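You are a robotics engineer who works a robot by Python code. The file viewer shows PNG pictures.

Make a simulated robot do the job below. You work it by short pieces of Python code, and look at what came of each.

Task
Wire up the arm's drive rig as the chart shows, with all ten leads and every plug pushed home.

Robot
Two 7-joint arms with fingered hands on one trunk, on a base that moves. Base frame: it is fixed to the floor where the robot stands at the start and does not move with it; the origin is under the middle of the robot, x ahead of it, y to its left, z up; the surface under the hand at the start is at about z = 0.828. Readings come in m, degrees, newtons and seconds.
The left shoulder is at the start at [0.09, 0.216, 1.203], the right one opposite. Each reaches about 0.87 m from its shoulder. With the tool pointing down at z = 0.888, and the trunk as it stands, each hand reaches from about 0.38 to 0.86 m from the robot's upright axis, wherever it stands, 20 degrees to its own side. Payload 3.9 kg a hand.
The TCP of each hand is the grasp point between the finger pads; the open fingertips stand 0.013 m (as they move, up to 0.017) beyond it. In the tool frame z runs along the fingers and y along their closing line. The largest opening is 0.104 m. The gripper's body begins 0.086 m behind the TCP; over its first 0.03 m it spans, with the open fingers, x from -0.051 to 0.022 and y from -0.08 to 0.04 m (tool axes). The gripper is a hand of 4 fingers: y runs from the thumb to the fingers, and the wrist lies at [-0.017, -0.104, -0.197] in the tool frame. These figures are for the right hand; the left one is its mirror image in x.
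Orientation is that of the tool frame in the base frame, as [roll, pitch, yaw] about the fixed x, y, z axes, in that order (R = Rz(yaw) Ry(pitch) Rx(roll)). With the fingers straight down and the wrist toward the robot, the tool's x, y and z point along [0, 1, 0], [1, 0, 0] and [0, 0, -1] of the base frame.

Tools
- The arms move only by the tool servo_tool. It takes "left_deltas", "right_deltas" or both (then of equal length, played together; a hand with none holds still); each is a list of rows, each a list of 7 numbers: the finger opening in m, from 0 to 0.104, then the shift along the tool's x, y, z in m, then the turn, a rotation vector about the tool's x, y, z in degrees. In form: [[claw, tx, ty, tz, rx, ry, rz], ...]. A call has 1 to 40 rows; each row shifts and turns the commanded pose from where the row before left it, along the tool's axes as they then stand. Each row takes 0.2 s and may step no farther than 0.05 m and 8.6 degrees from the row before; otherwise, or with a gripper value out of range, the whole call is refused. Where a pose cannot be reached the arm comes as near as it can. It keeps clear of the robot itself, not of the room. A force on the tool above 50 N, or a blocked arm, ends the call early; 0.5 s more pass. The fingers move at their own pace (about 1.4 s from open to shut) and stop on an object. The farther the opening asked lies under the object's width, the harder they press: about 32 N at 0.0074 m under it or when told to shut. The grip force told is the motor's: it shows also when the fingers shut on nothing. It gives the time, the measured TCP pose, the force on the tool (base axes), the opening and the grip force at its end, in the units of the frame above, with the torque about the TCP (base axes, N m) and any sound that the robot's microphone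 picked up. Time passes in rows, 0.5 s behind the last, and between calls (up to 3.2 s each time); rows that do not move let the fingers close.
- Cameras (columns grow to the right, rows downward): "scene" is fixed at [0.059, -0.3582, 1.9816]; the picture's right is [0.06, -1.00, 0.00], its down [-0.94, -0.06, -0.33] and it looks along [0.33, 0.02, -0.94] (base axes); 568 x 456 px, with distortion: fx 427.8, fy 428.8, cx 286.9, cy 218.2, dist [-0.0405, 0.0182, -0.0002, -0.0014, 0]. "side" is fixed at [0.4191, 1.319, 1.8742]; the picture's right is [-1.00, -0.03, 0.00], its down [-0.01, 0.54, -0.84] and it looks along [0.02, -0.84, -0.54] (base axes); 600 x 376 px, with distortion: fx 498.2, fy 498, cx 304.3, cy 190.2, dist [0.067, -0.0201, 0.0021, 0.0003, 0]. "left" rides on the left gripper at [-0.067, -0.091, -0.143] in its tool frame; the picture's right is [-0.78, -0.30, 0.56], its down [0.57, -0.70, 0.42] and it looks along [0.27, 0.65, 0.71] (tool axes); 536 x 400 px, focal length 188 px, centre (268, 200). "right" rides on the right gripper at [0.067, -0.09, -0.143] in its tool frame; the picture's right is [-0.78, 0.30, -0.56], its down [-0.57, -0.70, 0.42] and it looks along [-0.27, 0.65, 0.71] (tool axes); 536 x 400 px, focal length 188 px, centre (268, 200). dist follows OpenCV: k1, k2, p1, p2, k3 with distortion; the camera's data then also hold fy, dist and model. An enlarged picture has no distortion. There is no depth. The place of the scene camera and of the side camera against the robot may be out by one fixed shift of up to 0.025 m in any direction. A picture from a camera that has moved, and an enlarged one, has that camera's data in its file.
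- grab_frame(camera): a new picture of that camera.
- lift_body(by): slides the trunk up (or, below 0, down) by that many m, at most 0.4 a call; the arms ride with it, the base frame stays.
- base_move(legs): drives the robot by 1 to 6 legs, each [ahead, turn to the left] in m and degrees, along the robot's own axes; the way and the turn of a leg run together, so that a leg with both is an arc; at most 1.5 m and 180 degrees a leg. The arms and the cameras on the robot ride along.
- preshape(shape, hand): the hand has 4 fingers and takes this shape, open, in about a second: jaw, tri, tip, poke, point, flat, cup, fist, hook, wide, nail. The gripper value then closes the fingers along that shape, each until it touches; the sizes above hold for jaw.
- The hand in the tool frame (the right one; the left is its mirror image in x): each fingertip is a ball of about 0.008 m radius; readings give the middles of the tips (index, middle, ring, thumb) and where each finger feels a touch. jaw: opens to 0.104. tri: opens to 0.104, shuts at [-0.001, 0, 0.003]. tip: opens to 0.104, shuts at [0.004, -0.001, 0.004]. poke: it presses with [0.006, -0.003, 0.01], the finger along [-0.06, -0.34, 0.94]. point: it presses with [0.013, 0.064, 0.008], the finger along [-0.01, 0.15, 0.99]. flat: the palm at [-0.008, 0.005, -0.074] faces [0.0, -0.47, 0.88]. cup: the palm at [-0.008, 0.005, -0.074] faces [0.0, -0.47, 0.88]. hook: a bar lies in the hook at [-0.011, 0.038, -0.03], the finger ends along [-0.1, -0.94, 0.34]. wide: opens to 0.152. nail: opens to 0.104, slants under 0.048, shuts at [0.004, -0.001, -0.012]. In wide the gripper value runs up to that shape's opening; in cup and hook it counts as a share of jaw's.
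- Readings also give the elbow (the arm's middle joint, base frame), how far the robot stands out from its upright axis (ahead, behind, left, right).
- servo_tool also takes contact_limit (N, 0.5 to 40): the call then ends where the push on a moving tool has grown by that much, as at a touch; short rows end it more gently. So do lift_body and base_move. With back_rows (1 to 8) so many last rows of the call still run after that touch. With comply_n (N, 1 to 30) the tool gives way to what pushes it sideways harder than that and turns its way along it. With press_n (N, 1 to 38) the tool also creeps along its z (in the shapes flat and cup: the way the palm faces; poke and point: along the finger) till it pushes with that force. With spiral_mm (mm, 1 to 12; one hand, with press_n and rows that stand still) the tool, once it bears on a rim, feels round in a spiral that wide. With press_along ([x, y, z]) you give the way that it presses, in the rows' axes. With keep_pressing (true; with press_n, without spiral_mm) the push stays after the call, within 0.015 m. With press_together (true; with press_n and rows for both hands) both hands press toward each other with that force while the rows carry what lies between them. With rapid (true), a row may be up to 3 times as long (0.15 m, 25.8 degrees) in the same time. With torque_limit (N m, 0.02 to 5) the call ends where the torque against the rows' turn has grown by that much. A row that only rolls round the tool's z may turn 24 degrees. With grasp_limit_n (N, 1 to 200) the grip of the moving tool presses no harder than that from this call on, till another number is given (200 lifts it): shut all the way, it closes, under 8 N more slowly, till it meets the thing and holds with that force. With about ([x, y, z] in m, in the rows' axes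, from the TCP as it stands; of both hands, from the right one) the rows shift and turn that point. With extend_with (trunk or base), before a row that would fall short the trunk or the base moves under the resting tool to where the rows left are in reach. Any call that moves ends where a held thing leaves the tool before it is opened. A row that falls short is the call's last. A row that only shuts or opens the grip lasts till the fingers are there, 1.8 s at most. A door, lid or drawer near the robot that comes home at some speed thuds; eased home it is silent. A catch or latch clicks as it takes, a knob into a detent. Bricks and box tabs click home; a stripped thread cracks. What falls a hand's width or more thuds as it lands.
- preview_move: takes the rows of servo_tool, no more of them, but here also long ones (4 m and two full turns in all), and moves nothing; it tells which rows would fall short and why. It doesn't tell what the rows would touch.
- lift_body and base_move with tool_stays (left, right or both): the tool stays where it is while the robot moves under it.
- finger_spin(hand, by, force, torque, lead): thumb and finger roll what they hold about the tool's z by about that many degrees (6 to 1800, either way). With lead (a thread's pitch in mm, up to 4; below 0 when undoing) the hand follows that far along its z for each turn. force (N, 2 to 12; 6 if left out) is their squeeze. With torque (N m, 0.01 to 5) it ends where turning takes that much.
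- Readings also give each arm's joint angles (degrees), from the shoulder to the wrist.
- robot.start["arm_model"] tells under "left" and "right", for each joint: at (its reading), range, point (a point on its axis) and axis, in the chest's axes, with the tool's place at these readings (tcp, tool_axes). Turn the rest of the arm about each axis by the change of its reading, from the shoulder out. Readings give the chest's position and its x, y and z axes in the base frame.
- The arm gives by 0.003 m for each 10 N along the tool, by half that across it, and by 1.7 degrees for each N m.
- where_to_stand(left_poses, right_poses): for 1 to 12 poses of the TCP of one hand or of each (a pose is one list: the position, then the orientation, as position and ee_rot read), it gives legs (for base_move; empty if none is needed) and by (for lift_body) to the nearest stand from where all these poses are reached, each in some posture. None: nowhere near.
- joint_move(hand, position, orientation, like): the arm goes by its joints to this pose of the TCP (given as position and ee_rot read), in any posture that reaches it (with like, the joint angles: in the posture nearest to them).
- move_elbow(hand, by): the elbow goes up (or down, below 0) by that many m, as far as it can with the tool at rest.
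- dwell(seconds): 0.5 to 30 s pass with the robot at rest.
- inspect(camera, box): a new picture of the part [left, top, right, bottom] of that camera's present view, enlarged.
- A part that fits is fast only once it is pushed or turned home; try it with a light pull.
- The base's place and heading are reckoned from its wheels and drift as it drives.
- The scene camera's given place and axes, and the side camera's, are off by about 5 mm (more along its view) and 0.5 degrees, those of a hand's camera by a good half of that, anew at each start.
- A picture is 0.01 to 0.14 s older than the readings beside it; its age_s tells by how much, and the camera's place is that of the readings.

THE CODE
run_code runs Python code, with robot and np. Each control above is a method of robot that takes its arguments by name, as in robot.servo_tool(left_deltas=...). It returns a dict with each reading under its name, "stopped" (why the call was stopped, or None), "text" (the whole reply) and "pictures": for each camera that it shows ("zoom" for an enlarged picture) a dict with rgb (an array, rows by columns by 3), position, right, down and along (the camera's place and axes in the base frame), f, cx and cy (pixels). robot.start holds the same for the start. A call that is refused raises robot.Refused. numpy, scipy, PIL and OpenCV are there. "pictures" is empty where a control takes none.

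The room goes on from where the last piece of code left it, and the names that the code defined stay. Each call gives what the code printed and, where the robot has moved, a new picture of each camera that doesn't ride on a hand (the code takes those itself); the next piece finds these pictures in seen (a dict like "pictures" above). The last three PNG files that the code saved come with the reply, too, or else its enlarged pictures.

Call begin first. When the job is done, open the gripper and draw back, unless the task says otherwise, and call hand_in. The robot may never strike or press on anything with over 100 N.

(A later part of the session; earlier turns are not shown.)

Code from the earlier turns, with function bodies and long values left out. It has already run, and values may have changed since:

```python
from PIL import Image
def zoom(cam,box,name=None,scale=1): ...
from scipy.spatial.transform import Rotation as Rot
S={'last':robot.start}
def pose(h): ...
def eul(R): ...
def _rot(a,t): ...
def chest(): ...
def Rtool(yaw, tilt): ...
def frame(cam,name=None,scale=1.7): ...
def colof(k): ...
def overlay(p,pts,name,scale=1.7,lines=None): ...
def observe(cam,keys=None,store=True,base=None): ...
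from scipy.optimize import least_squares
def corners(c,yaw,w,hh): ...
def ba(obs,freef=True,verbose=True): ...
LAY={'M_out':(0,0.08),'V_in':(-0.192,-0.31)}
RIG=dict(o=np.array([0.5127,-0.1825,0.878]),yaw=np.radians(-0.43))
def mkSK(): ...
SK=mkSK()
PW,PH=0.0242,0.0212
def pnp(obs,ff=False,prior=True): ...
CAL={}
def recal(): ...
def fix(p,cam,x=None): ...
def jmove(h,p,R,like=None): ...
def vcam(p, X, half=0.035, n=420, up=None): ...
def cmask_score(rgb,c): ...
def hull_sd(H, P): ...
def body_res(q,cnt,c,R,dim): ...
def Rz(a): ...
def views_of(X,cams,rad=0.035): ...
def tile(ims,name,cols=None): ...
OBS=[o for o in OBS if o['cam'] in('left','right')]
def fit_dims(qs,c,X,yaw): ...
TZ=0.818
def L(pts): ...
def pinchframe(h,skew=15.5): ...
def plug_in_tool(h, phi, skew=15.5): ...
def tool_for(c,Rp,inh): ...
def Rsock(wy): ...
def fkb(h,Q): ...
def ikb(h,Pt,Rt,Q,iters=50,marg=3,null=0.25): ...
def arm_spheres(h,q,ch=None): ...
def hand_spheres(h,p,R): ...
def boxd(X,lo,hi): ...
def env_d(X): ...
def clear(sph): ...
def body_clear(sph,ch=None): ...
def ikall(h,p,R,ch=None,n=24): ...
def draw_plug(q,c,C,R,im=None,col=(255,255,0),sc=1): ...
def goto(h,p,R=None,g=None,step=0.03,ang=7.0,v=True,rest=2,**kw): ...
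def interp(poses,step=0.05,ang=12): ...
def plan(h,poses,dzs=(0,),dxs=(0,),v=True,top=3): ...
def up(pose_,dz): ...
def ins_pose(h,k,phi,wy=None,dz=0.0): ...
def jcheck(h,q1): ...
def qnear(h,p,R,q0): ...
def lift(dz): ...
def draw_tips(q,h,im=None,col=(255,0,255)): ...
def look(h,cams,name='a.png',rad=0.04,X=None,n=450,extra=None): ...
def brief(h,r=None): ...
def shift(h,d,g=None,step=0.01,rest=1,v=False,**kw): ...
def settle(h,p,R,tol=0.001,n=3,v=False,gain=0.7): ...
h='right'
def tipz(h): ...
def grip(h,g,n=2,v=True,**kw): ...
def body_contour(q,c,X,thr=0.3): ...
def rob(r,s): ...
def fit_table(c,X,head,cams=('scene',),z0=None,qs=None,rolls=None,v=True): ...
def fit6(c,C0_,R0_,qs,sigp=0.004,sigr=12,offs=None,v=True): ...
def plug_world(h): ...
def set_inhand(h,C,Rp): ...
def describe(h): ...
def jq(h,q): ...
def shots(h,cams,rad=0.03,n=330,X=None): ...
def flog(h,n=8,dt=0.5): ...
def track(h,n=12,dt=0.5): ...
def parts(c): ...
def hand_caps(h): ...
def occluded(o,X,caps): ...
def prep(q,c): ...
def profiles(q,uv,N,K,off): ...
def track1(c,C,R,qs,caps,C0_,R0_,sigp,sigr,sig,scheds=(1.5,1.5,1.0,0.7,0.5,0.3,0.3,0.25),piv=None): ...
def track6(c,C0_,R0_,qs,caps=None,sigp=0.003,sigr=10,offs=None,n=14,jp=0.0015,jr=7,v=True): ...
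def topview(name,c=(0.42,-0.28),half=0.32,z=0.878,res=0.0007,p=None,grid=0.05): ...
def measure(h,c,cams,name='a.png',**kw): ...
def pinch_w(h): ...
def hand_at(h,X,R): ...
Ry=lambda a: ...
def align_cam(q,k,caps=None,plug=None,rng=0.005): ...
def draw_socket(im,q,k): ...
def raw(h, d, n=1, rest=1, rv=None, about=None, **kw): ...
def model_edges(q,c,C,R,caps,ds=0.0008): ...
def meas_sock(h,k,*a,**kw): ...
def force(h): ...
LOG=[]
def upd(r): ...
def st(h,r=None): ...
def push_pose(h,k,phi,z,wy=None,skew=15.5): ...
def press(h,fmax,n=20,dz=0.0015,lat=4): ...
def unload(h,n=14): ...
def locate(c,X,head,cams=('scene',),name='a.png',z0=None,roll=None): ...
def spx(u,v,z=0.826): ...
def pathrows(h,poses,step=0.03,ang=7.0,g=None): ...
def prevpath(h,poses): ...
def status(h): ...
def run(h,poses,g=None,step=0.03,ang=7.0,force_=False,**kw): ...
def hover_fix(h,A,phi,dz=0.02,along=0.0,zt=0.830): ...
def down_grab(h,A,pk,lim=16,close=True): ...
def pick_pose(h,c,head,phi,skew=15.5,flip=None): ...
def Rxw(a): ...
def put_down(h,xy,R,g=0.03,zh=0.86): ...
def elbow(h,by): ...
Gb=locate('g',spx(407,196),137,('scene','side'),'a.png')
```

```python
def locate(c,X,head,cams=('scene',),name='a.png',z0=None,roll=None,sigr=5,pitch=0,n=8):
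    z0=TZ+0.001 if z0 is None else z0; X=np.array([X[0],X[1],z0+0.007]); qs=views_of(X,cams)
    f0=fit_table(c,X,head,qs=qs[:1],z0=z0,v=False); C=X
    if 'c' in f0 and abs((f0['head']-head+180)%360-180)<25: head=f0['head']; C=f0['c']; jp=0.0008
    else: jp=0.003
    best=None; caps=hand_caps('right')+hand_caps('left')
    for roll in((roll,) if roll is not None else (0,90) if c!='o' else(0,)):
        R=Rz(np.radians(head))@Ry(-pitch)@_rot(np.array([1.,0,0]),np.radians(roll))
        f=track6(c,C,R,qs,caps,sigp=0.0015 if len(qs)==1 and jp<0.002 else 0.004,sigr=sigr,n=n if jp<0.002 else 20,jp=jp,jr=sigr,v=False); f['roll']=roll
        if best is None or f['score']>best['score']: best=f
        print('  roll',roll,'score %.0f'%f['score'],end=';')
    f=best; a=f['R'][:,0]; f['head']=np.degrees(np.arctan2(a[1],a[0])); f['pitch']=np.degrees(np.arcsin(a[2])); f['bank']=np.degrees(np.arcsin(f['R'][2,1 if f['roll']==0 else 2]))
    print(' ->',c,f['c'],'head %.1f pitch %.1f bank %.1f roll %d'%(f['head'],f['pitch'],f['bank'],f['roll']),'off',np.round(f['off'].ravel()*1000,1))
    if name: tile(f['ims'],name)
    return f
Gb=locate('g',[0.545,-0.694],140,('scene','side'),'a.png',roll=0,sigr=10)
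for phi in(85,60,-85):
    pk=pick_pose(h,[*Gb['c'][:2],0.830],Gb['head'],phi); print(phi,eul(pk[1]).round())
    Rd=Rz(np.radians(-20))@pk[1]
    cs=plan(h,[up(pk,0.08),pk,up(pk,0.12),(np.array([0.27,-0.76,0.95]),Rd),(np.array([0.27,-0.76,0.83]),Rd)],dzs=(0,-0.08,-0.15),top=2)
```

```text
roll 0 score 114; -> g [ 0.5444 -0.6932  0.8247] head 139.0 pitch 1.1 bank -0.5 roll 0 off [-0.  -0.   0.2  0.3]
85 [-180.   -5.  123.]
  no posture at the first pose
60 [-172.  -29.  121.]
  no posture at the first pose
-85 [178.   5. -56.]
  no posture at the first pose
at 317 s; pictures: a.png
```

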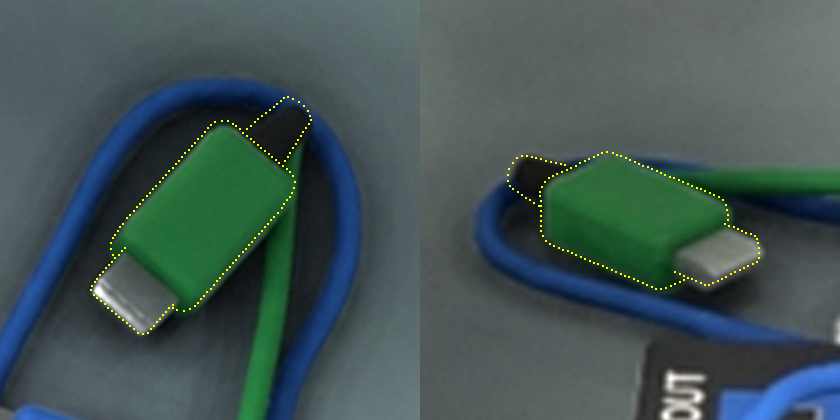

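```python
c0,C0=chest()
PL={'B3':((0.29,0.12),180),'B4':((0.42,0.25),160),'G3':((0.30,0.29),60),'O2':((0.667,-0.012),-45),'O3':((0.70,0.08),-10),'G2':((0.69,-0.115),86),'O1':((0.76,-0.32),-45),'Gb':((0.544,-0.693),139),'Ga':((0.43,-0.83),-110),'B1':((0.29,-0.66),185),'B2':((0.49,-0.67),72)}
def best(h,P_,dy,dx=0,dzs=(-0.12,0,0.1)):
    b=(-1,None)
    for dz in dzs:
        o=ikall(h,*P_,(c0+[dx,dy,dz],C0),12)
        if o and o[0][1]>b[0]: b=(o[0][1],dz)
    return '--' if b[1] is None else '%d(%+d)'%(b[0],b[1]*100)
for dy in(-0.15,-0.25):
    print('dy',dy)
    for hh in('right','left'):
        print(' ',hh,'ins',{k:best(hh,ins_pose(hh,k,48),dy,dzs=(0,0.1)) for k in('M_out','D1_in','D2_in','D3_out','EL_mot','WR_mot','SH_enc','V_in')})
        print(' ',hh,'pickA',{k:best(hh,pick_pose(hh,[*v[0],0.83],v[1],47),dy) for k,v in PL.items() if (v[0][1]<-0.1 if hh=='right' else v[0][1]>-0.4)})
        print(' ',hh,'vert',{k:best(hh,pick_pose(hh,[*v[0],0.83],v[1],85),dy)+'/'+best(hh,pick_pose(hh,[*v[0],0.83],v[1],-85),dy) for k,v in PL.items() if (v[0][1]<-0.1 if hh=='right' else v[0][1]>-0.4)})
```

```text
dy -0.15
  right ins {'M_out': '54(+10)', 'D1_in': '53(+10)', 'D2_in': '52(+10)', 'D3_out': '56(+10)', 'EL_mot': '45(+10)', 'WR_mot': '33(+10)', 'SH_enc': '34(+10)', 'V_in': '39(+10)'}
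  right pickA {'G2': '52(-12)', 'O1': '--', 'Gb': '--', 'Ga': '16(-12)', 'B1': '23(+0)', 'B2': '58(+0)'}
  right vert {'G2': '43(-12)/--', 'O1': '--/64(-12)', 'Gb': '49(+0)/21(-12)', 'Ga': '--/58(+10)', 'B1': '56(+10)/34(+10)', 'B2': '63(+10)/4(-12)'}
  left ins {'M_out': '53(+10)', 'D1_in': '56(+10)', 'D2_in': '46(+0)', 'D3_out': '3(+0)', 'EL_mot': '31(+10)', 'WR_mot': '32(+10)', 'SH_enc': '29(+10)', 'V_in': '--'}
  left pickA {'B3': '51(+0)', 'B4': '15(+0)', 'G3': '34(+10)', 'O2': '37(+0)', 'O3': '37(-12)', 'G2': '--', 'O1': '--'}
  left vert {'B3': '49(+10)/28(+10)', 'B4': '51(+0)/33(+10)', 'G3': '36(+10)/30(+10)', 'O2': '44(+0)/--', 'O3': '29(+0)/38(-12)', 'G2': '--/47(-12)', 'O1': '--/--'}
dy -0.25
  right ins {'M_out': '42(+0)', 'D1_in': '53(+10)', 'D2_in': '51(+10)', 'D3_out': '53(+10)', 'EL_mot': '29(+10)', 'WR_mot': '39(+10)', 'SH_enc': '31(+10)', 'V_in': '35(+10)'}
  right pickA {'G2': '46(-12)', 'O1': '--', 'Gb': '14(-12)', 'Ga': '23(-12)', 'B1': '35(+10)', 'B2': '60(+10)'}
  right vert {'G2': '24(-12)/--', 'O1': '--/56(-12)', 'Gb': '56(+10)/26(+0)', 'Ga': '10(-12)/52(+10)', 'B1': '61(+10)/33(+10)', 'B2': '52(+10)/20(-12)'}
  left ins {'M_out': '52(+10)', 'D1_in': '53(+10)', 'D2_in': '41(+10)', 'D3_out': '26(+0)', 'EL_mot': '33(+10)', 'WR_mot': '28(+10)', 'SH_enc': '45(+10)', 'V_in': '26(+10)'}
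  left pickA {'B3': '41(+0)', 'B4': '3(-12)', 'G3': '33(+10)', 'O2': '46(+0)', 'O3': '32(+0)', 'G2': '--', 'O1': '33(-12)'}
  left vert {'B3': '58(+10)/35(+10)', 'B4': '36(+0)/36(+10)', 'G3': '43(+10)/44(+10)', 'O2': '44(-12)/--', 'O3': '32(+0)/--', 'G2': '--/58(+0)', 'O1': '--/--'}
at 317 s; pictures: none, as the robot has not moved
```

```python
run(h,[(np.array([0.42,-0.30,1.06]),Rtool(40,5))]); lift(0.10)
for legs in([[-0.38,0]],[[0,-40]],[[0.31,0]],[[0,40]]):
    r=upd(robot.base_move(legs=legs)); print(r['robot x, y, heading'],r['stopped'],r['stands out'],LOG[-1] if LOG and LOG[-1][0]==r['t'] else '')
    if r['stopped']: break
```

```text
preview: every row is in reach
r p=[0.4218, -0.2999, 1.0608] F=[0.13, 0.06, 0.17] w=0.03 gf=0.1 q=[-12, 53, 19, 143, 69, -82, -7]    err mm [1.8 0.1 0.8] deg 0.3
   margin 1 clear 0.229 palm-chart elbow [0.0421, -0.4619, 1.0975]
chest [-0.0003, 0.0003, 1.3628] L elbow [0.0298, 0.4724, 1.2176] L [0.5206, 0.2382, 1.1157] R [0.4209, -0.3021, 1.1604] None
[-0.3693, -0.0021, -0.3] None [0.545, 0.235, 0.55, 0.541] 
[-0.3671, -0.0018, -39.4] None [0.546, 0.243, 0.55, 0.541] 
[-0.1326, -0.1957, -39.8] None [0.55, 0.243, 0.55, 0.541] 
[-0.1353, -0.1966, -0.5] None [0.546, 0.244, 0.55, 0.541]
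at 331 s; pictures: scene, side
```

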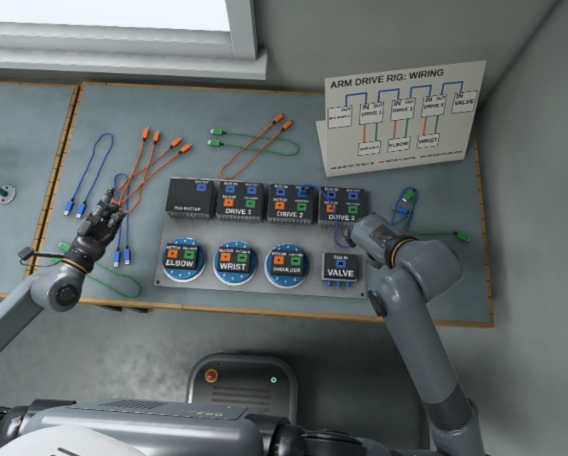

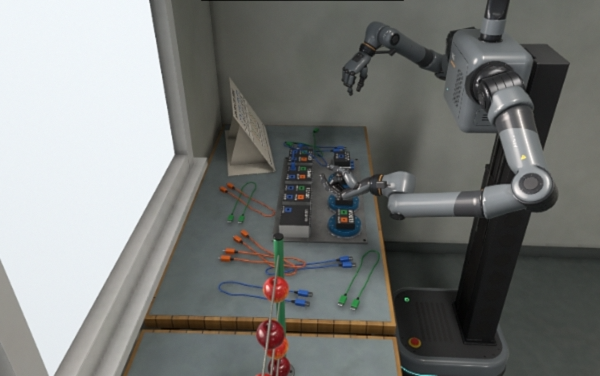

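```python
r=upd(robot.base_move(legs=[[0.13,0]])); print(r['robot x, y, heading'],r['stopped'])
lift(-0.06)
run(h,[(np.array([0.45,-0.42,1.06]),Rtool(20,0))])
b=fix(frame('right'),'right'); overlay(b,SK,'a.png',1.5);
```

```text
[-0.0011, -0.1977, -0.8] None
chest [-0.0049, -0.1959, 1.3013] L elbow [0.0295, 0.2745, 1.1572] L [0.5182, 0.0344, 1.0547] R [0.413, -0.502, 1.1006] None
preview: every row is in reach
r p=[0.4461, -0.422, 1.0596] F=[0.31, -0.11, -0.25] w=0.03 gf=0.1 q=[0, 30, -6, 141, 31, -93, 11]    err mm [-3.9 -2.  -0.4] deg 0.4
   margin 3 clear 0.177 upper-motors elbow [0.0891, -0.5661, 1.0495]
at 336 s; pictures: scene, side, a.png
```

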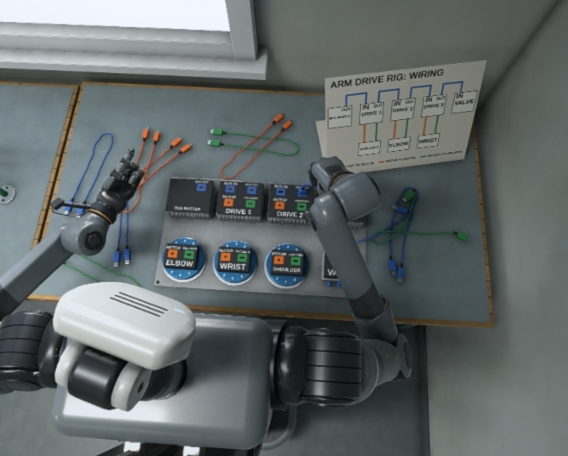

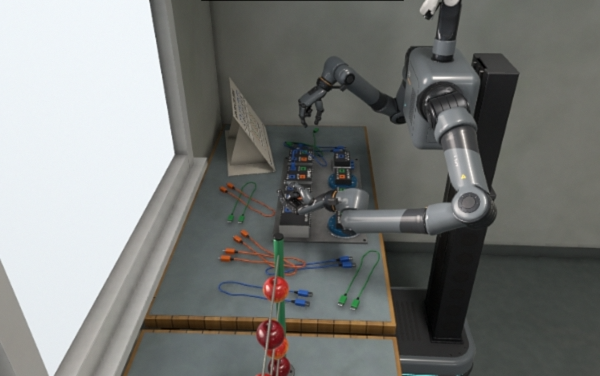

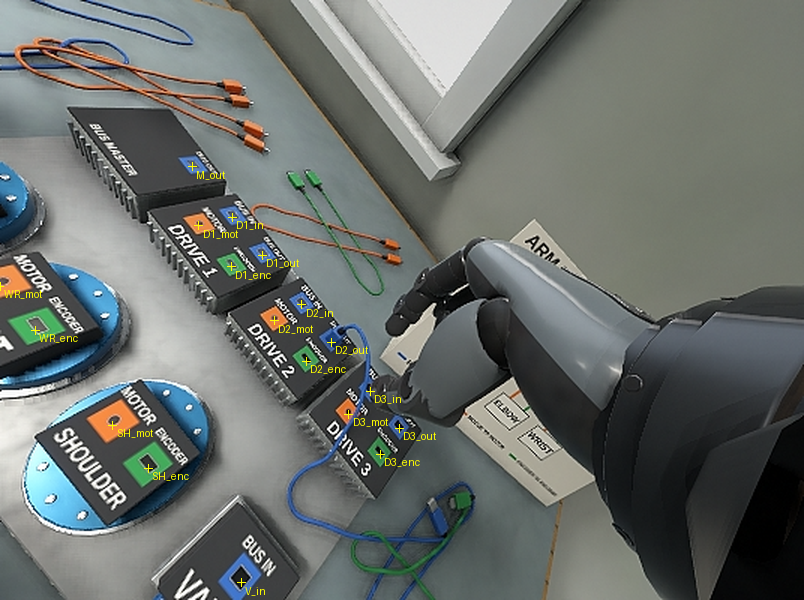

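```python
FIXOBS=[o for o in OBS if o['cam'] in('scene','side')]; OBS=[]
print(list(observe('right',['D1_mot','D1_enc','D2_in','D2_mot','D2_enc','D3_enc','SH_mot','SH_enc','WR_enc','V_in'])))
run(h,[(np.array([0.50,-0.50,1.03]),Rtool(75,35))]); print(list(observe('right',['D1_mot','D1_enc','D2_in','D2_mot','D2_enc','D3_enc','SH_mot','SH_enc','WR_enc','D3_out'])))
ok=run('left',[(np.array([0.48,-0.02,1.06]),Rtool(-40,-10))])
print(list(observe('left',['M_out','D1_in','D1_mot','D1_enc','D2_mot','EL_mot','EL_enc','WR_mot','WR_enc'])))
def refit_rig():
    global SK
    def res(x):
        R_=Rz(x[3]); out=[]
        for o in OBS:
            c=CAL[o['cam']]; W=corners(x[:3]+R_@np.array([*LAY[o['k']],0]),x[3],PW,PH); Xc=(W-(o['pos']+o['R']@c[:3]))@(o['R']@Rot.from_rotvec(c[3:6]).as_matrix())
            out.append(((Xc[:,:2]/Xc[:,2:]-o['xn'])*Xc[:,2:]).ravel()*1000)
        return np.r_[np.concatenate(out),(x[2]-0.878)*20000]
    s=least_squares(res,np.r_[RIG['o'],RIG['yaw']],x_scale=0.001); print('old',RIG,'new',s.x[:3],np.degrees(s.x[3]),'rms',np.sqrt((s.fun**2).mean()))
    RIG['o']=s.x[:3]; RIG['yaw']=s.x[3]; SK=mkSK()
    for c in('scene','side'): CAL[c]=pnp([o for o in FIXOBS if o['cam']==c])[0][:6]
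    for v in sorted(set(o['view'] for o in OBS)):
        ob=[o for o in OBS if o['view']==v]; x,e=pnp(ob); print(ob[0]['cam'],len(ob),np.round(ob[0]['R']@(x[:3]-CAL[ob[0]['cam']][:3])*1000,1),np.round(np.degrees(x[3:6]-CAL[ob[0]['cam']][3:]),2))
refit_rig(); Image.new('RGB',(8,8)).save('a.png')
```

```text
['D1_mot', 'D1_enc', 'D2_in', 'D2_mot', 'D2_enc', 'D3_enc', 'SH_mot', 'SH_enc', 'WR_enc']
preview: every row is in reach
r p=[0.5025, -0.4981, 1.0322] F=[-0.08, 0.31, -0.08] w=0.03 gf=0.1 q=[-8, 44, 5, 130, 62, -65, -63]    err mm [2.5 1.9 2.2] deg 0.3
   margin 13 clear 0.205 palm-drives elbow [0.0467, -0.6256, 1.0951]
['D1_mot', 'D1_enc', 'D2_in', 'D2_mot', 'D2_enc', 'D3_enc', 'D3_out']
preview: every row is in reach
l p=[0.4795, -0.0211, 1.0605] F=[-0.53, -0.12, 0.03] w=0.0192 gf=0.0 q=[6, 12, -9, 135, 20, -99, -16]    err mm [-0.5 -1.1  0.5] deg 0.1
   margin 9 clear 0.144 upper-table elbow [0.1319, 0.0806, 1.025]
['M_out', 'D1_in', 'D1_mot', 'D1_enc', 'D2_mot', 'EL_mot']
old {'o': array([ 0.5127, -0.1825,  0.878 ]), 'yaw': np.float64(-0.007504915783575617)} new [ 0.5147 -0.1813  0.878 ] -0.6433518520531891 rms 0.7392861359778298
right 9 [-0.9 -0.4  0.1] [-0.02  0.04 -0.06]
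right 7 [ 0.1 -0.4  0.7] [ 0.06  0.1  -0.02]
left 6 [ 0.2 -0.7 -0.8] [-0.1  -0.09  0.04]
at 344 s; pictures: scene, side, a.png
```

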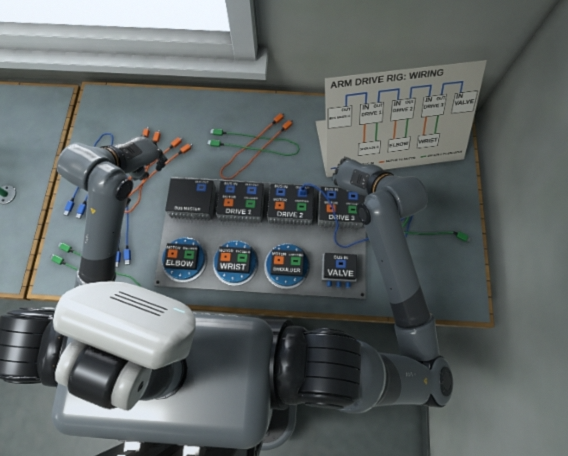

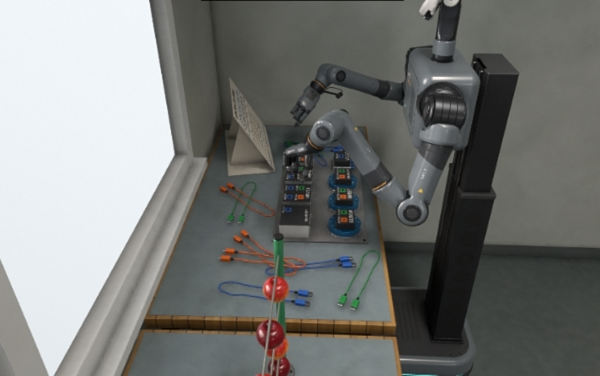

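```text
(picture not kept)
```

```python
PARK={'left':(np.array([0.52,0.24,1.02]),Ry(-50)@Rtool(0,0)),'right':(np.array([0.50,-0.72,1.10]),Ry(-30)@Rtool(10,0))}
def lift(dz,stay=None):
    kw={'tool_stays':stay} if stay else {}
    r=upd(robot.lift_body(by=float(dz),**kw)); s=r['stopped']; upd(robot.dwell(seconds=0.5)); print('chest z',S['last']['chest position'][2],'L',S['last']['left_position'],'R',S['last']['right_position'],s)
run('left',[PARK['left']])
Gb=locate('g',[0.546,-0.692],139,('scene','side'),None,roll=0,sigr=6)
pk=pick_pose(h,[*Gb['c'][:2],0.830],Gb['head'],85)
ok=run(h,[(np.array([0.50,-0.64,1.0]),pk[1]),up(pk,0.08)],g=0.0245)
if ok:
    pk,ims=hover_fix(h,Gb,85,along=0.004); status(h)
    ok=down_grab(h,Gb,pk)
    if ok: shift(h,[0,0,0.03],step=0.008,v=True); print(S['last']['right_fingertips'])
    tile(ims+shots(h,['right','side'],n=420),'a.png')
```

```text
preview: every row is in reach
l p=[0.5215, 0.2406, 1.0198] F=[0.13, 0.32, 0.19] w=0.0192 gf=0.1 q=[-20, 14, 22, 121, 62, -25, -38]    err mm [ 1.5  0.6 -0.2] deg 0.6
   margin 23 clear 0.181 palm-pole elbow [-0.0143, 0.1093, 1.0342]
not seen
  roll 0 score 48; -> g [ 0.5445 -0.6914  0.8246] head 138.1 pitch 0.5 bank 1.0 roll 0 off [0.  0.  0.2 0.2]
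preview: every row is in reach
r p=[0.5479, -0.6941, 0.9146] F=[0.28, -0.45, -0.3] w=0.0267 gf=0.0 q=[15, 46, 6, 72, 72, -74, -46]    err mm [0.6 0.6 1.3] deg 0.4
   margin 41 clear 0.111 palm-chart elbow [0.1595, -0.6253, 1.1194]
hand camera sees plug shifted by [-1.1 -0.9 -0. ] score 59
settled err mm [ 0.   0.5 -1.5]
   margin 46 clear 0.088 palm-chart elbow [0.1698, -0.6148, 1.1076]
r p=[0.5441, -0.6913, 0.8362] F=[0.3, 0.1, 2.2] w=0.0244 gf=0.1 q=[17, 41, 3, 60, 71, -67, -55] STOP stopped in row 11 (right hand): the force on the tool changed by as much as was asked; the   err mm [0.5 1.4 8.9] deg 0.3
tips [0.8333 0.8337] xy err [0.5 1.4 2.9]
r p=[0.5436, -0.6918, 0.8347] F=[-0.86, 0.19, 2.6] w=0.0273 gf=0.0 q=[17, 41, 3, 60, 71, -67, -55]   
r p=[0.5429, -0.6921, 0.8355] F=[-2.06, -0.07, 3.79] w=0.0122 gf=15.6 q=[17, 41, 3, 60, 71, -67, -55]   [' [[0.0057, 0.0071, 0.0043], -, -, [-0.0003, -0.0113, 0.0035]]']
[[0.0086, 0.0096, 0.0037], [-0.0109, -0.0031, -0.0535], [-0.03, -0.0066, -0.0615], [-0.0021, -0.0161, 0.0036]]
r p=[0.5458, -0.6932, 0.8651] F=[-0.1, -0.9, -0.7] w=0.0122 gf=16.0 q=[16, 43, 4, 66, 71, -69, -51]   [' [[0.005, 0.0056, 0.0037], -, -, [-0.0013, -0.0106, 0.0035]]'] err mm [ 2.9 -1.1 -0.4] deg 0.2
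[[0.0086, 0.0096, 0.0037], [-0.011, -0.0011, -0.0561], [-0.03, -0.0047, -0.0636], [-0.0034, -0.016, 0.0019]]
at 363 s; pictures: scene, side, a.png
```

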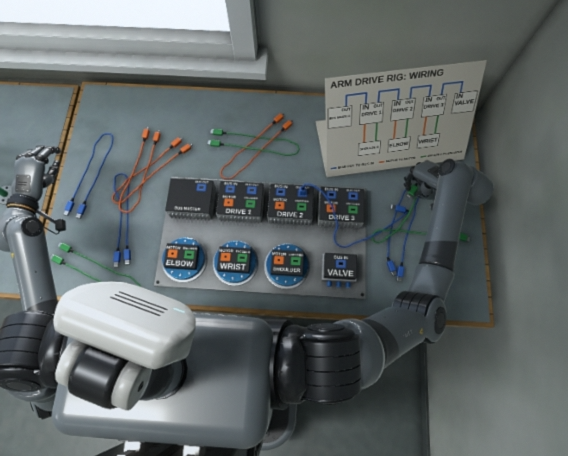

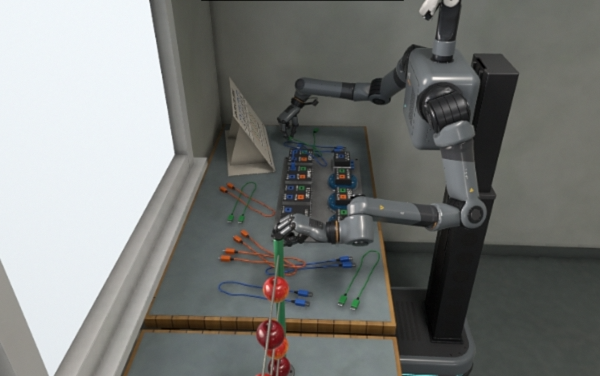

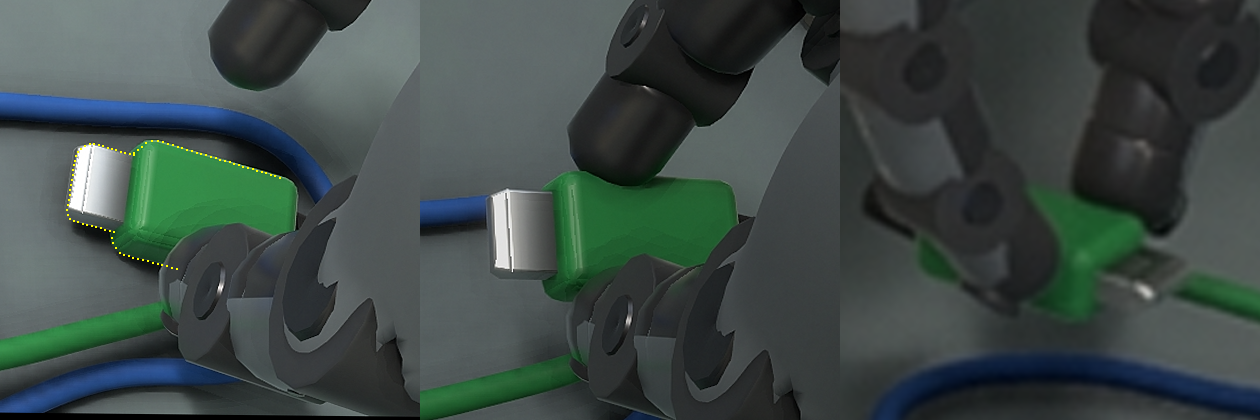

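```python
R0=pose(h)[1]; Rd=Rz(np.radians(-25))@R0
ok=run(h,[up(pose(h),0.06),(np.array([0.42,-0.76,0.94]),Rd),(np.array([0.31,-0.79,0.90]),Rd)],step=0.015,ang=5)
ok=ok and put_down(h,(0.31,-0.79),Rd)
if ok:
    run(h,[(np.array([0.42,-0.66,1.06]),Rtool(10,0)),(np.array([0.50,-0.44,1.08]),Rtool(60,25))])
    zoom('scene',[335,170,490,300],'a.png',1.5)
```

```text
preview: every row is in reach
r p=[0.3113, -0.7883, 0.9002] F=[-0.57, 0.1, -0.62] w=0.0122 gf=15.9 q=[-28, 38, 35, 101, 73, -68, -37]   [' [[0.0051, 0.0059, 0.0042], -, -, [-0.0024, -0.01, 0.0031]]'] err mm [1.3 1.7 0.2] deg 0.3
   margin 38 clear 0.068 fore-rwall elbow [-0.0526, -0.6046, 1.1069]
preview: every row is in reach
r p=[0.3096, -0.7919, 0.8355] F=[-0.3, 0.2, 0.3] w=0.0121 gf=15.8 q=[-25, 35, 31, 92, 72, -63, -44] STOP stopped in row 10 (right hand): the force on the tool changed by as much as was asked; the  [' [[0.0043, 0.0064, 0.0038], -, -, [-0.0008, -0.0103, 0.0035]]'] err mm [-0.4 -1.9 15.5] deg 0.4
preview: every row is in reach
r p=[0.4981, -0.4399, 1.0791] F=[-0.15, 0.25, -0.06] w=0.032 gf=0.0 q=[2, 59, -7, 137, 53, -67, -22]    err mm [-1.9  0.1 -0.9] deg 0.4
   margin 7 clear 0.214 palm-chart elbow [0.099, -0.6671, 1.149]
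at 381 s; pictures: scene, side, a.png
```

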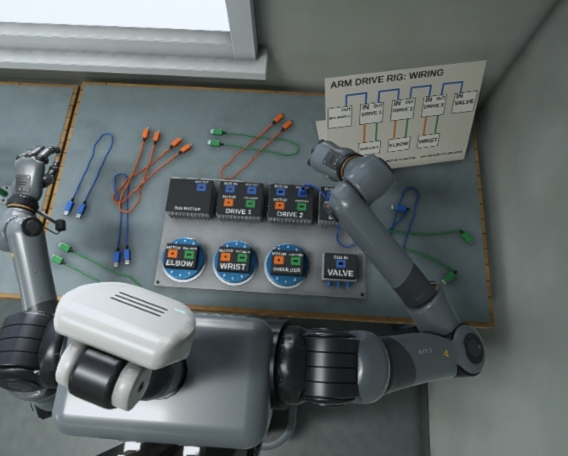

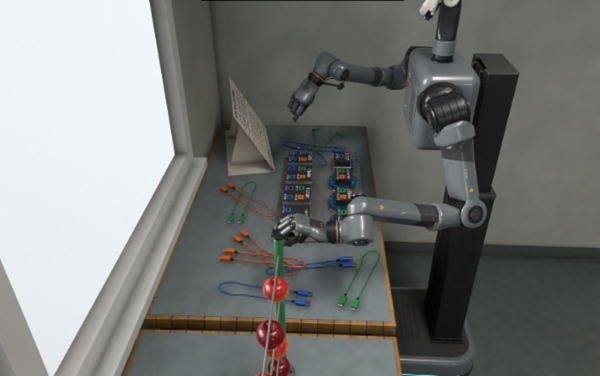

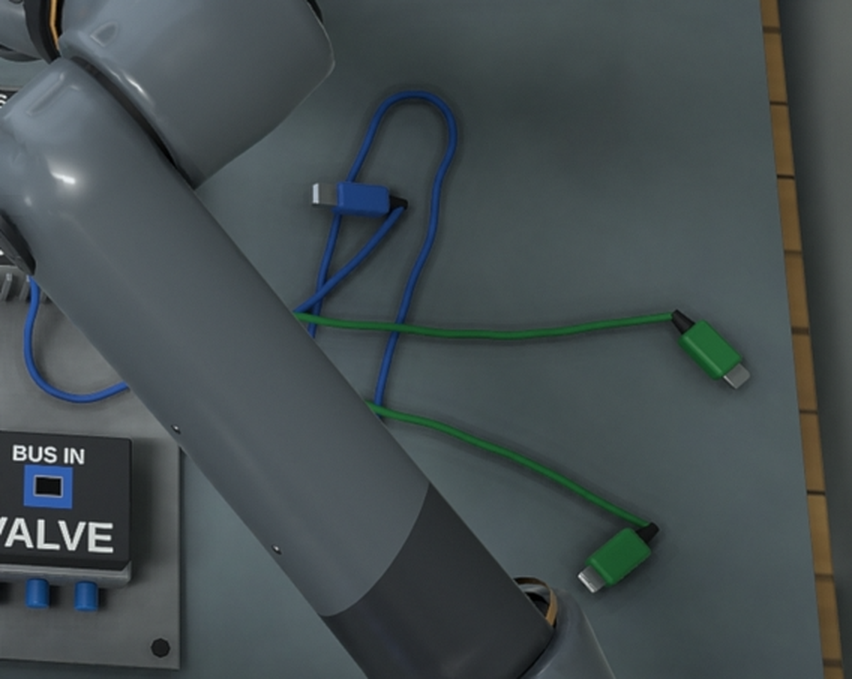

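```python
Ga=locate('g',spx(467,237),-137,('scene','side'),'b.png')
pk=pick_pose(h,[*Ga['c'][:2],0.830],Ga['head'],-85); print(eul(pk[1]))
ok=run(h,[(np.array([0.46,-0.62,1.06]),Rtool(10,0)),(np.array([0.43,-0.80,0.98]),pk[1]),up(pk,0.08)],g=0.026)
def pick(h,A,phi,along=0.0,lim=16,name='a.png'):
    r=hover_fix(h,A,phi,along=along)
    if r is None: return False
    pk,ims=r; status(h); ok=down_grab(h,A,pk,lim)
    if ok:
        r=shift(h,[0,0,0.03],step=0.008,v=True); ok=S['last'][h+'_grip_width']>0.005 and not r['stopped']; print(S['last'][h+'_fingertips'][0],S['last'][h+'_fingertips'][3])
    if name: tile(ims+shots(h,[h,'side'],n=380),name)
    return ok
if ok: ok=pick(h,Ga,-85)
if ok:
    Rd=Rtool(-70,0)
    ok=run(h,[up(pose(h),0.08),(np.array([0.55,-0.68,0.96]),Rd),(np.array([0.60,-0.60,0.93]),Rd)],step=0.015,ang=5)
    zoom('side',[262,105,362,172],'c.png',1.4)
```

```text
roll 0 score 144;  roll 90 score 122; -> g [ 0.4251 -0.8502  0.8242] head -137.4 pitch -0.5 bank -5.1 roll 0 off [ 0.1 -0.1  0.2  0.4]
[177.5574   4.5117  27.0255]
preview: every row is in reach
r p=[0.423, -0.8522, 0.9149] F=[0.39, -0.32, -0.03] w=0.0244 gf=0.1 q=[-8, 42, 11, 91, 8, -70, 56]    err mm [ 1.1 -0.1  0.9] deg 0.6
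   margin 45 clear 0.052 palm-rwall elbow [0.0462, -0.6185, 1.0877]
hand camera sees plug shifted by [2.  1.3 0. ] score 77
settled err mm [-2.  -0.1 -0.2]
   margin 53 clear 0.053 palm-rwall elbow [0.052, -0.6073, 1.0773]
r p=[0.4239, -0.8505, 0.8351] F=[-0.2, 0.4, 0.4] w=0.0247 gf=0.0 q=[-5, 37, 6, 78, 2, -60, 60] STOP stopped in row 13 (right hand): the force on the tool changed by as much as was asked; the   err mm [0.6 0.7 7.1] deg 0.4
tips [0.8309 0.8313] xy err [0.6 0.7 1.1]
r p=[0.4241, -0.851, 0.8338] F=[0.27, -0.04, 1.61] w=0.0278 gf=0.0 q=[-5, 37, 6, 78, 2, -59, 60]   [' [-, -, -, [0.0032, -0.0251, 0.0123]]']
r p=[0.424, -0.8513, 0.8336] F=[0.14, 0.39, 0.99] w=0.0128 gf=16.0 q=[-5, 37, 6, 78, 2, -59, 60]   [' [[0.0057, 0.0058, 0.0045], -, -, [0.0, -0.0105, 0.0032]]']
[[0.0077, 0.0111, 0.0046], [-0.0111, -0.0038, -0.0537], [-0.0299, -0.0065, -0.062], [-0.0029, -0.0161, 0.0025]]
r p=[0.4238, -0.8511, 0.8651] F=[-0.9, -0.6, 0.2] w=0.0129 gf=15.9 q=[-6, 38, 8, 84, 3, -64, 58]   [' [[0.0066, 0.0069, 0.0045], -, -, [0.0014, -0.0109, 0.0028]]'] err mm [-0.2  0.2  1.5] deg 0.1
[0.0077, 0.0111, 0.0046] [-0.0006, -0.0162, 0.0023]
preview: every row is in reach
r p=[0.6007, -0.6015, 0.9307] F=[-0.31, -0.09, 0.06] w=0.0128 gf=15.9 q=[22, 25, -12, 81, -7, -92, 80]   [' [[0.0064, 0.0066, 0.0041], -, -, [0.0025, -0.0113, 0.0027]]'] err mm [ 0.7 -1.5  0.7] deg 0.3
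   margin 22 clear 0.065 cam-chart elbow [0.205, -0.5306, 1.0697]
at 410 s; pictures: scene, side, b.png, a.png, c.png
```

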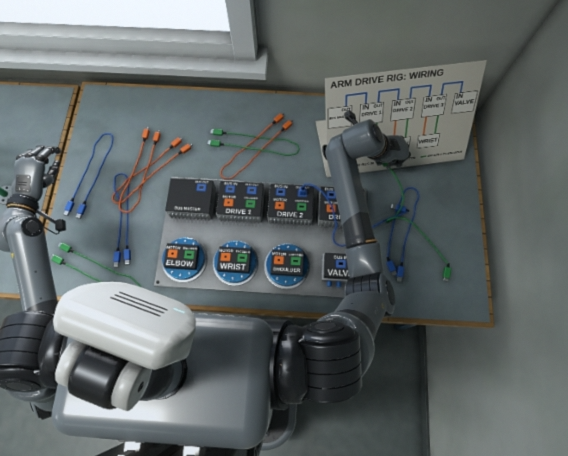

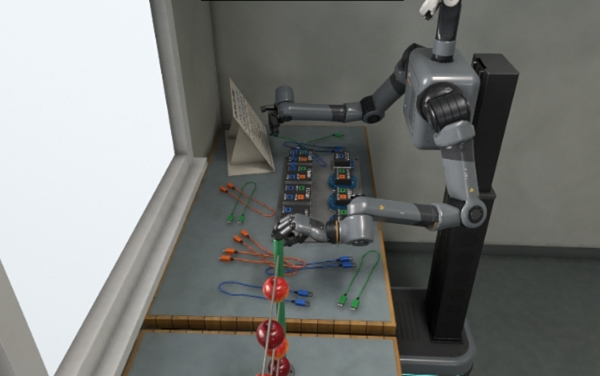

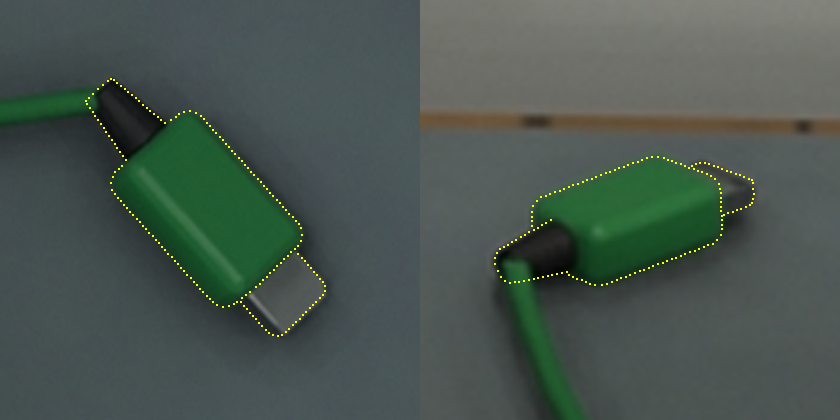

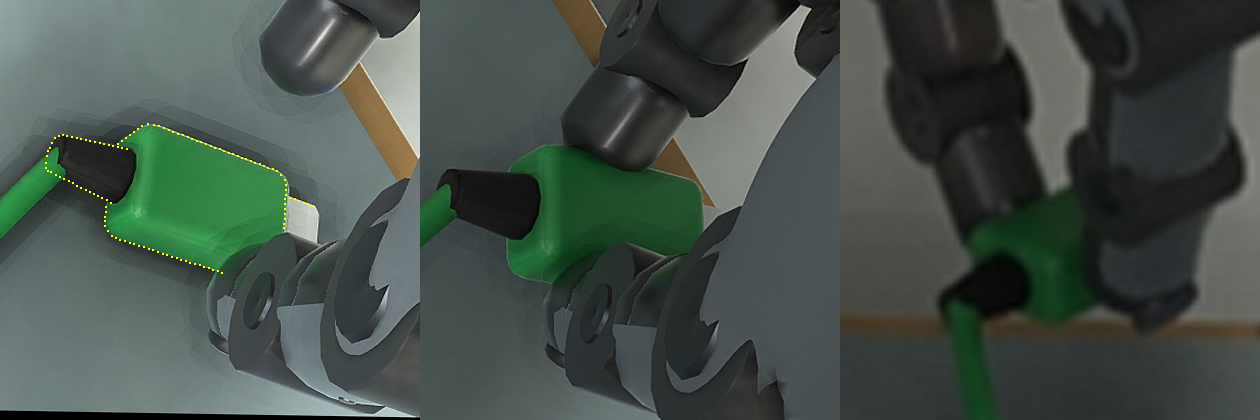

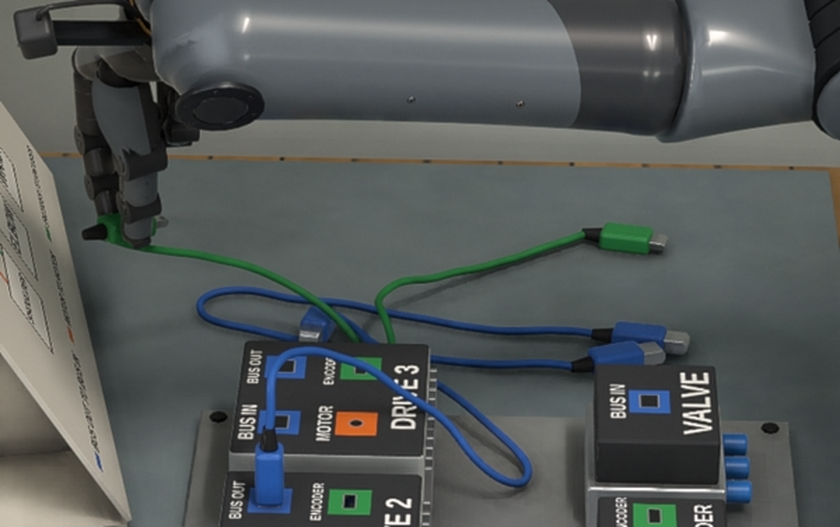

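```python
zoom('scene',[345,150,465,290],'a.png',1.4); frame('right','b.png',1.4);
```

```text
at 410 s; pictures: a.png, b.png
```

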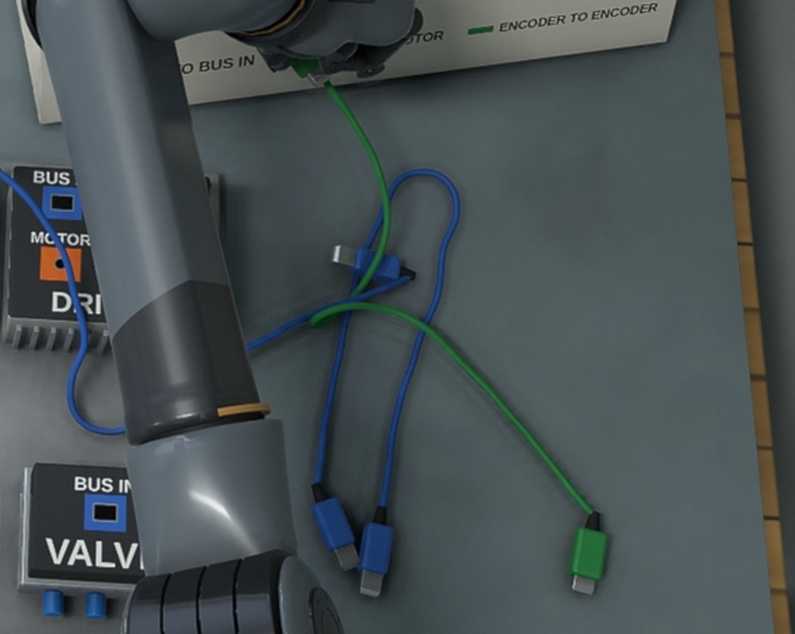

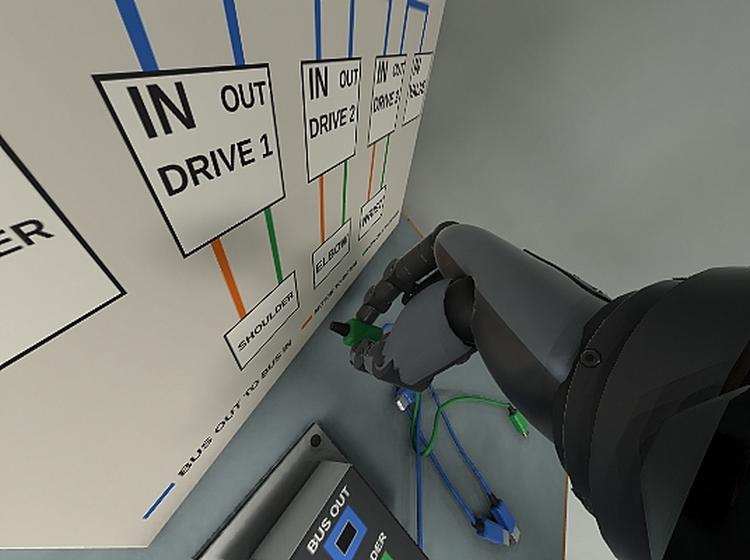

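```python
ok=run(h,[(np.array([0.585,-0.50,0.94]),Rd),(np.array([0.585,-0.555,0.90]),Rd)],step=0.01,ang=5)
print(clear(hand_spheres(h,np.array([0.582,-0.56,0.834]),Rd)))
ok=ok and put_down(h,(0.582,-0.56),Rd)
if ok:
    run(h,[(np.array([0.53,-0.52,1.04]),Rtool(-20,0)),(np.array([0.50,-0.30,1.12]),Rtool(60,35))])
    zoom('scene',[335,150,475,290],'a.png',1.5)
```

```text
preview: every row is in reach
r p=[0.5857, -0.5552, 0.8997] F=[0.4, -0.24, -0.38] w=0.0128 gf=15.9 q=[19, 21, -16, 82, -11, -93, 85]   [' [[0.0064, 0.007, 0.0045], -, -, [0.0009, -0.0103, 0.0034]]'] err mm [ 0.7 -0.2 -0.3] deg 0.3
   margin 22 clear 0.058 cam-chart elbow [0.1922, -0.513, 1.0563]
(np.float64(0.03377147570398111), 'cam-chart')
preview: every row is in reach
r p=[0.5834, -0.5595, 0.8375] F=[-0.9, -0.1, 0.1] w=0.0129 gf=15.9 q=[18, 19, -18, 73, -12, -84, 89] STOP stopped in row 10 (right hand): the force on the tool changed by as much as was asked; the  [' [[0.006, 0.0051, 0.0024], -, -, [0.0, -0.011, 0.002]]'] err mm [ 1.4  0.5 17.5] deg 0.2
preview: every row is in reach
r p=[0.4996, -0.3019, 1.1222] F=[-0.47, 0.31, 0.0] w=0.0285 gf=0.0 q=[25, 45, -35, 140, 24, -81, -5]    err mm [-0.4 -1.9  2.2] deg 0.3
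   margin 4 clear 0.193 upper-motors elbow [0.2025, -0.6041, 1.1243]
at 428 s; pictures: scene, side, a.png
```

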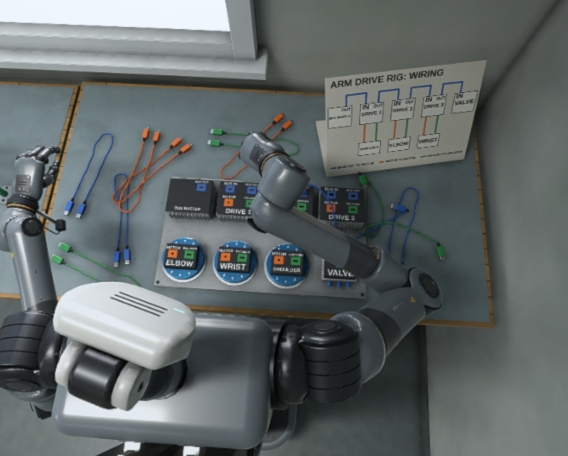

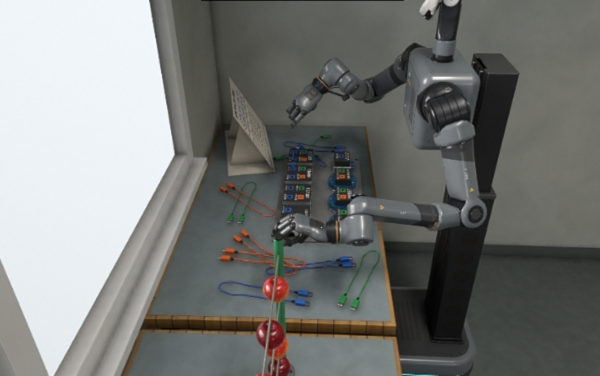

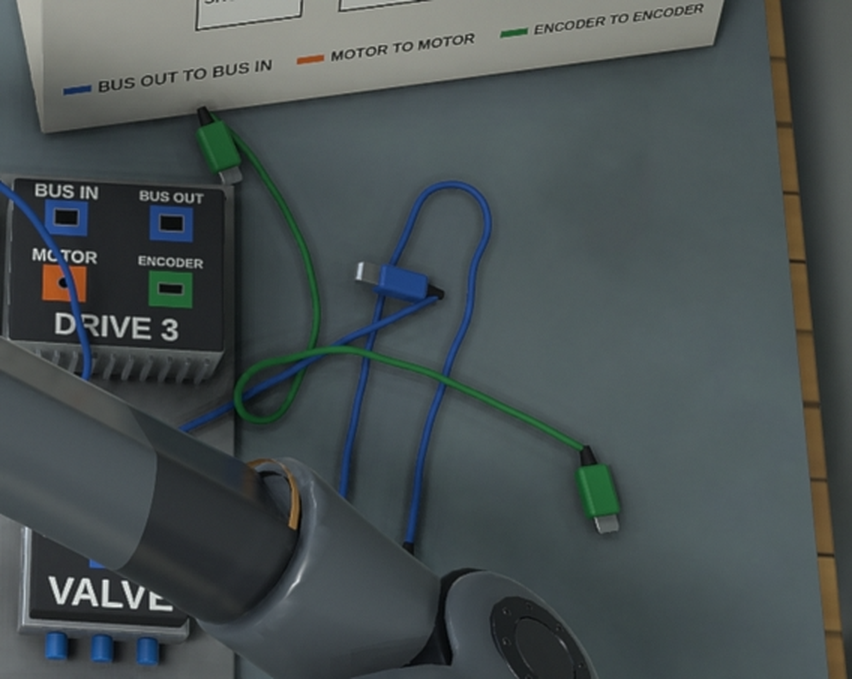

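```python
A=locate('b',spx(401,209),80,('scene','side'),'b.png',sigr=8)
pk=pick_pose(h,[*A['c'][:2],0.830],A['head'],46)
ok=run(h,[(np.array([0.50,-0.55,1.06]),Rtool(20,-10)),up(pk,0.12),up(pk,0.07)],g=0.025)
```

```text
roll 0 score 84;  roll 90 score 80; -> b [ 0.5008 -0.6651  0.8252] head 76.5 pitch 2.2 bank -2.9 roll 0 off [ 0.  -0.   0.   0.2]
preview: every row is in reach
r p=[0.4997, -0.6704, 0.9014] F=[0.02, -0.11, -0.04] w=0.0216 gf=0.0 q=[-3, 30, 24, 90, 63, -65, 16]    err mm [ 0.8 -0.2  1.5] deg 0.4
   margin 49 clear 0.107 palm-table elbow [0.07, -0.5761, 1.0556]
at 434 s; pictures: scene, side, b.png
```

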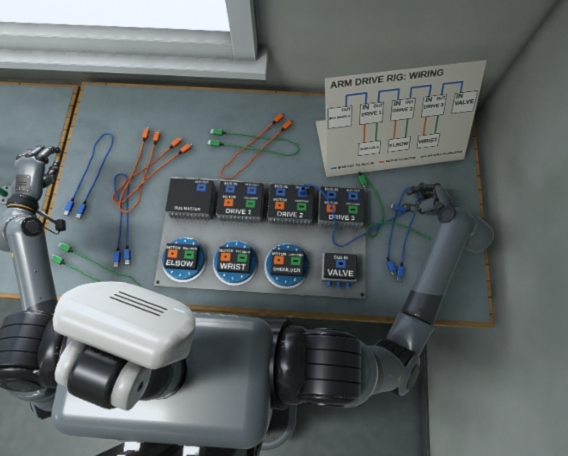

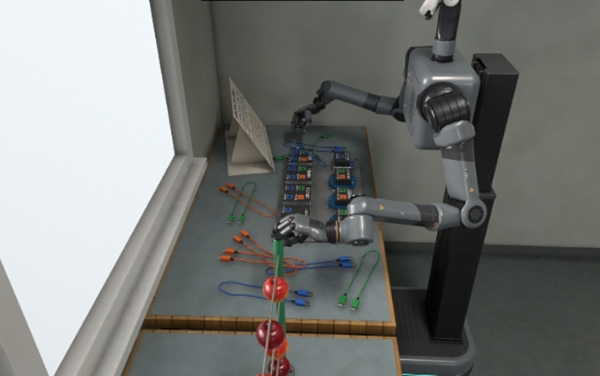

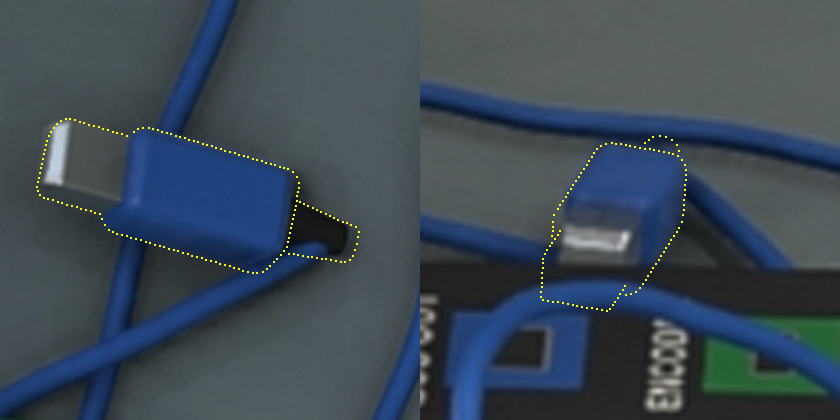

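```python
A=locate('b',A['c']+[0,0,0.002],77,('scene','right'),None,sigr=8,pitch=10,z0=0.821,roll=0)
grip(h,0.027,v=False)
ok=pick(h,A,42,name='b.png')
if ok:
    run(h,[up(pose(h),0.05),(np.array([0.53,-0.62,1.02]),pose(h)[1])],step=0.012)
    f=measure(h,'b',('right','side','scene'),'a.png')
    zoom('side',[255,85,375,175],'c.png',1.3)
```

```text
roll 0 score 38; -> b [ 0.4997 -0.663   0.8296] head 79.6 pitch 7.7 bank -6.3 roll 0 off [ 0.2  0.2 -2.3 -1.1]
hand camera sees plug shifted by [2.1 0.5 0. ] score 52
settled err mm [-0.5 -0.8 -0.7]
   margin 50 clear 0.050 palm-table elbow [0.0913, -0.5732, 1.0557]
r p=[0.4993, -0.6667, 0.8335] F=[0.4, -0.5, 1.0] w=0.0279 gf=0.0 q=[1, 29, 23, 73, 70, -63, 1] STOP stopped in row 11 (right hand): the force on the tool changed by as much as was asked; the  [' [-, -, [-0.0394, 0.0258, -0.0283], -]'] err mm [-0.2  1.2 10. ] deg 0.4
tips [0.8318 0.8369] xy err [-0.2  1.2  4. ]
r p=[0.4988, -0.6666, 0.8334] F=[-0.04, 0.11, 2.38] w=0.0265 gf=0.0 q=[1, 29, 23, 73, 70, -63, 1]   [' [-, -, [-0.039, 0.0264, -0.0281], -]']
r p=[0.4996, -0.667, 0.833] F=[-0.94, 0.25, 3.82] w=0.0053 gf=16.0 q=[1, 29, 23, 73, 70, -63, 2]   [' [[0.0049, 0.0038, 0.004], -, -, [0.0011, -0.013, 0.0034]]']
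[[0.007, 0.0078, 0.0035], [-0.0114, -0.0034, -0.0542], [-0.0299, -0.0062, -0.0631], [-0.0023, -0.0173, 0.0029]]
r p=[0.4995, -0.6661, 0.8603] F=[0.5, 0.5, 0.0] w=0.0044 gf=7.6 q=[0, 29, 23, 79, 69, -65, 6]   [' [[0.005, 0.005, 0.0035], -, -, [0.0003, -0.0119, 0.0046]]'] err mm [-0.1  0.9 -2.7] deg 0.1
[0.0067, 0.0091, 0.0057] [-0.0032, -0.0167, 0.0033]
at 447 s; pictures: scene, side, b.png
```

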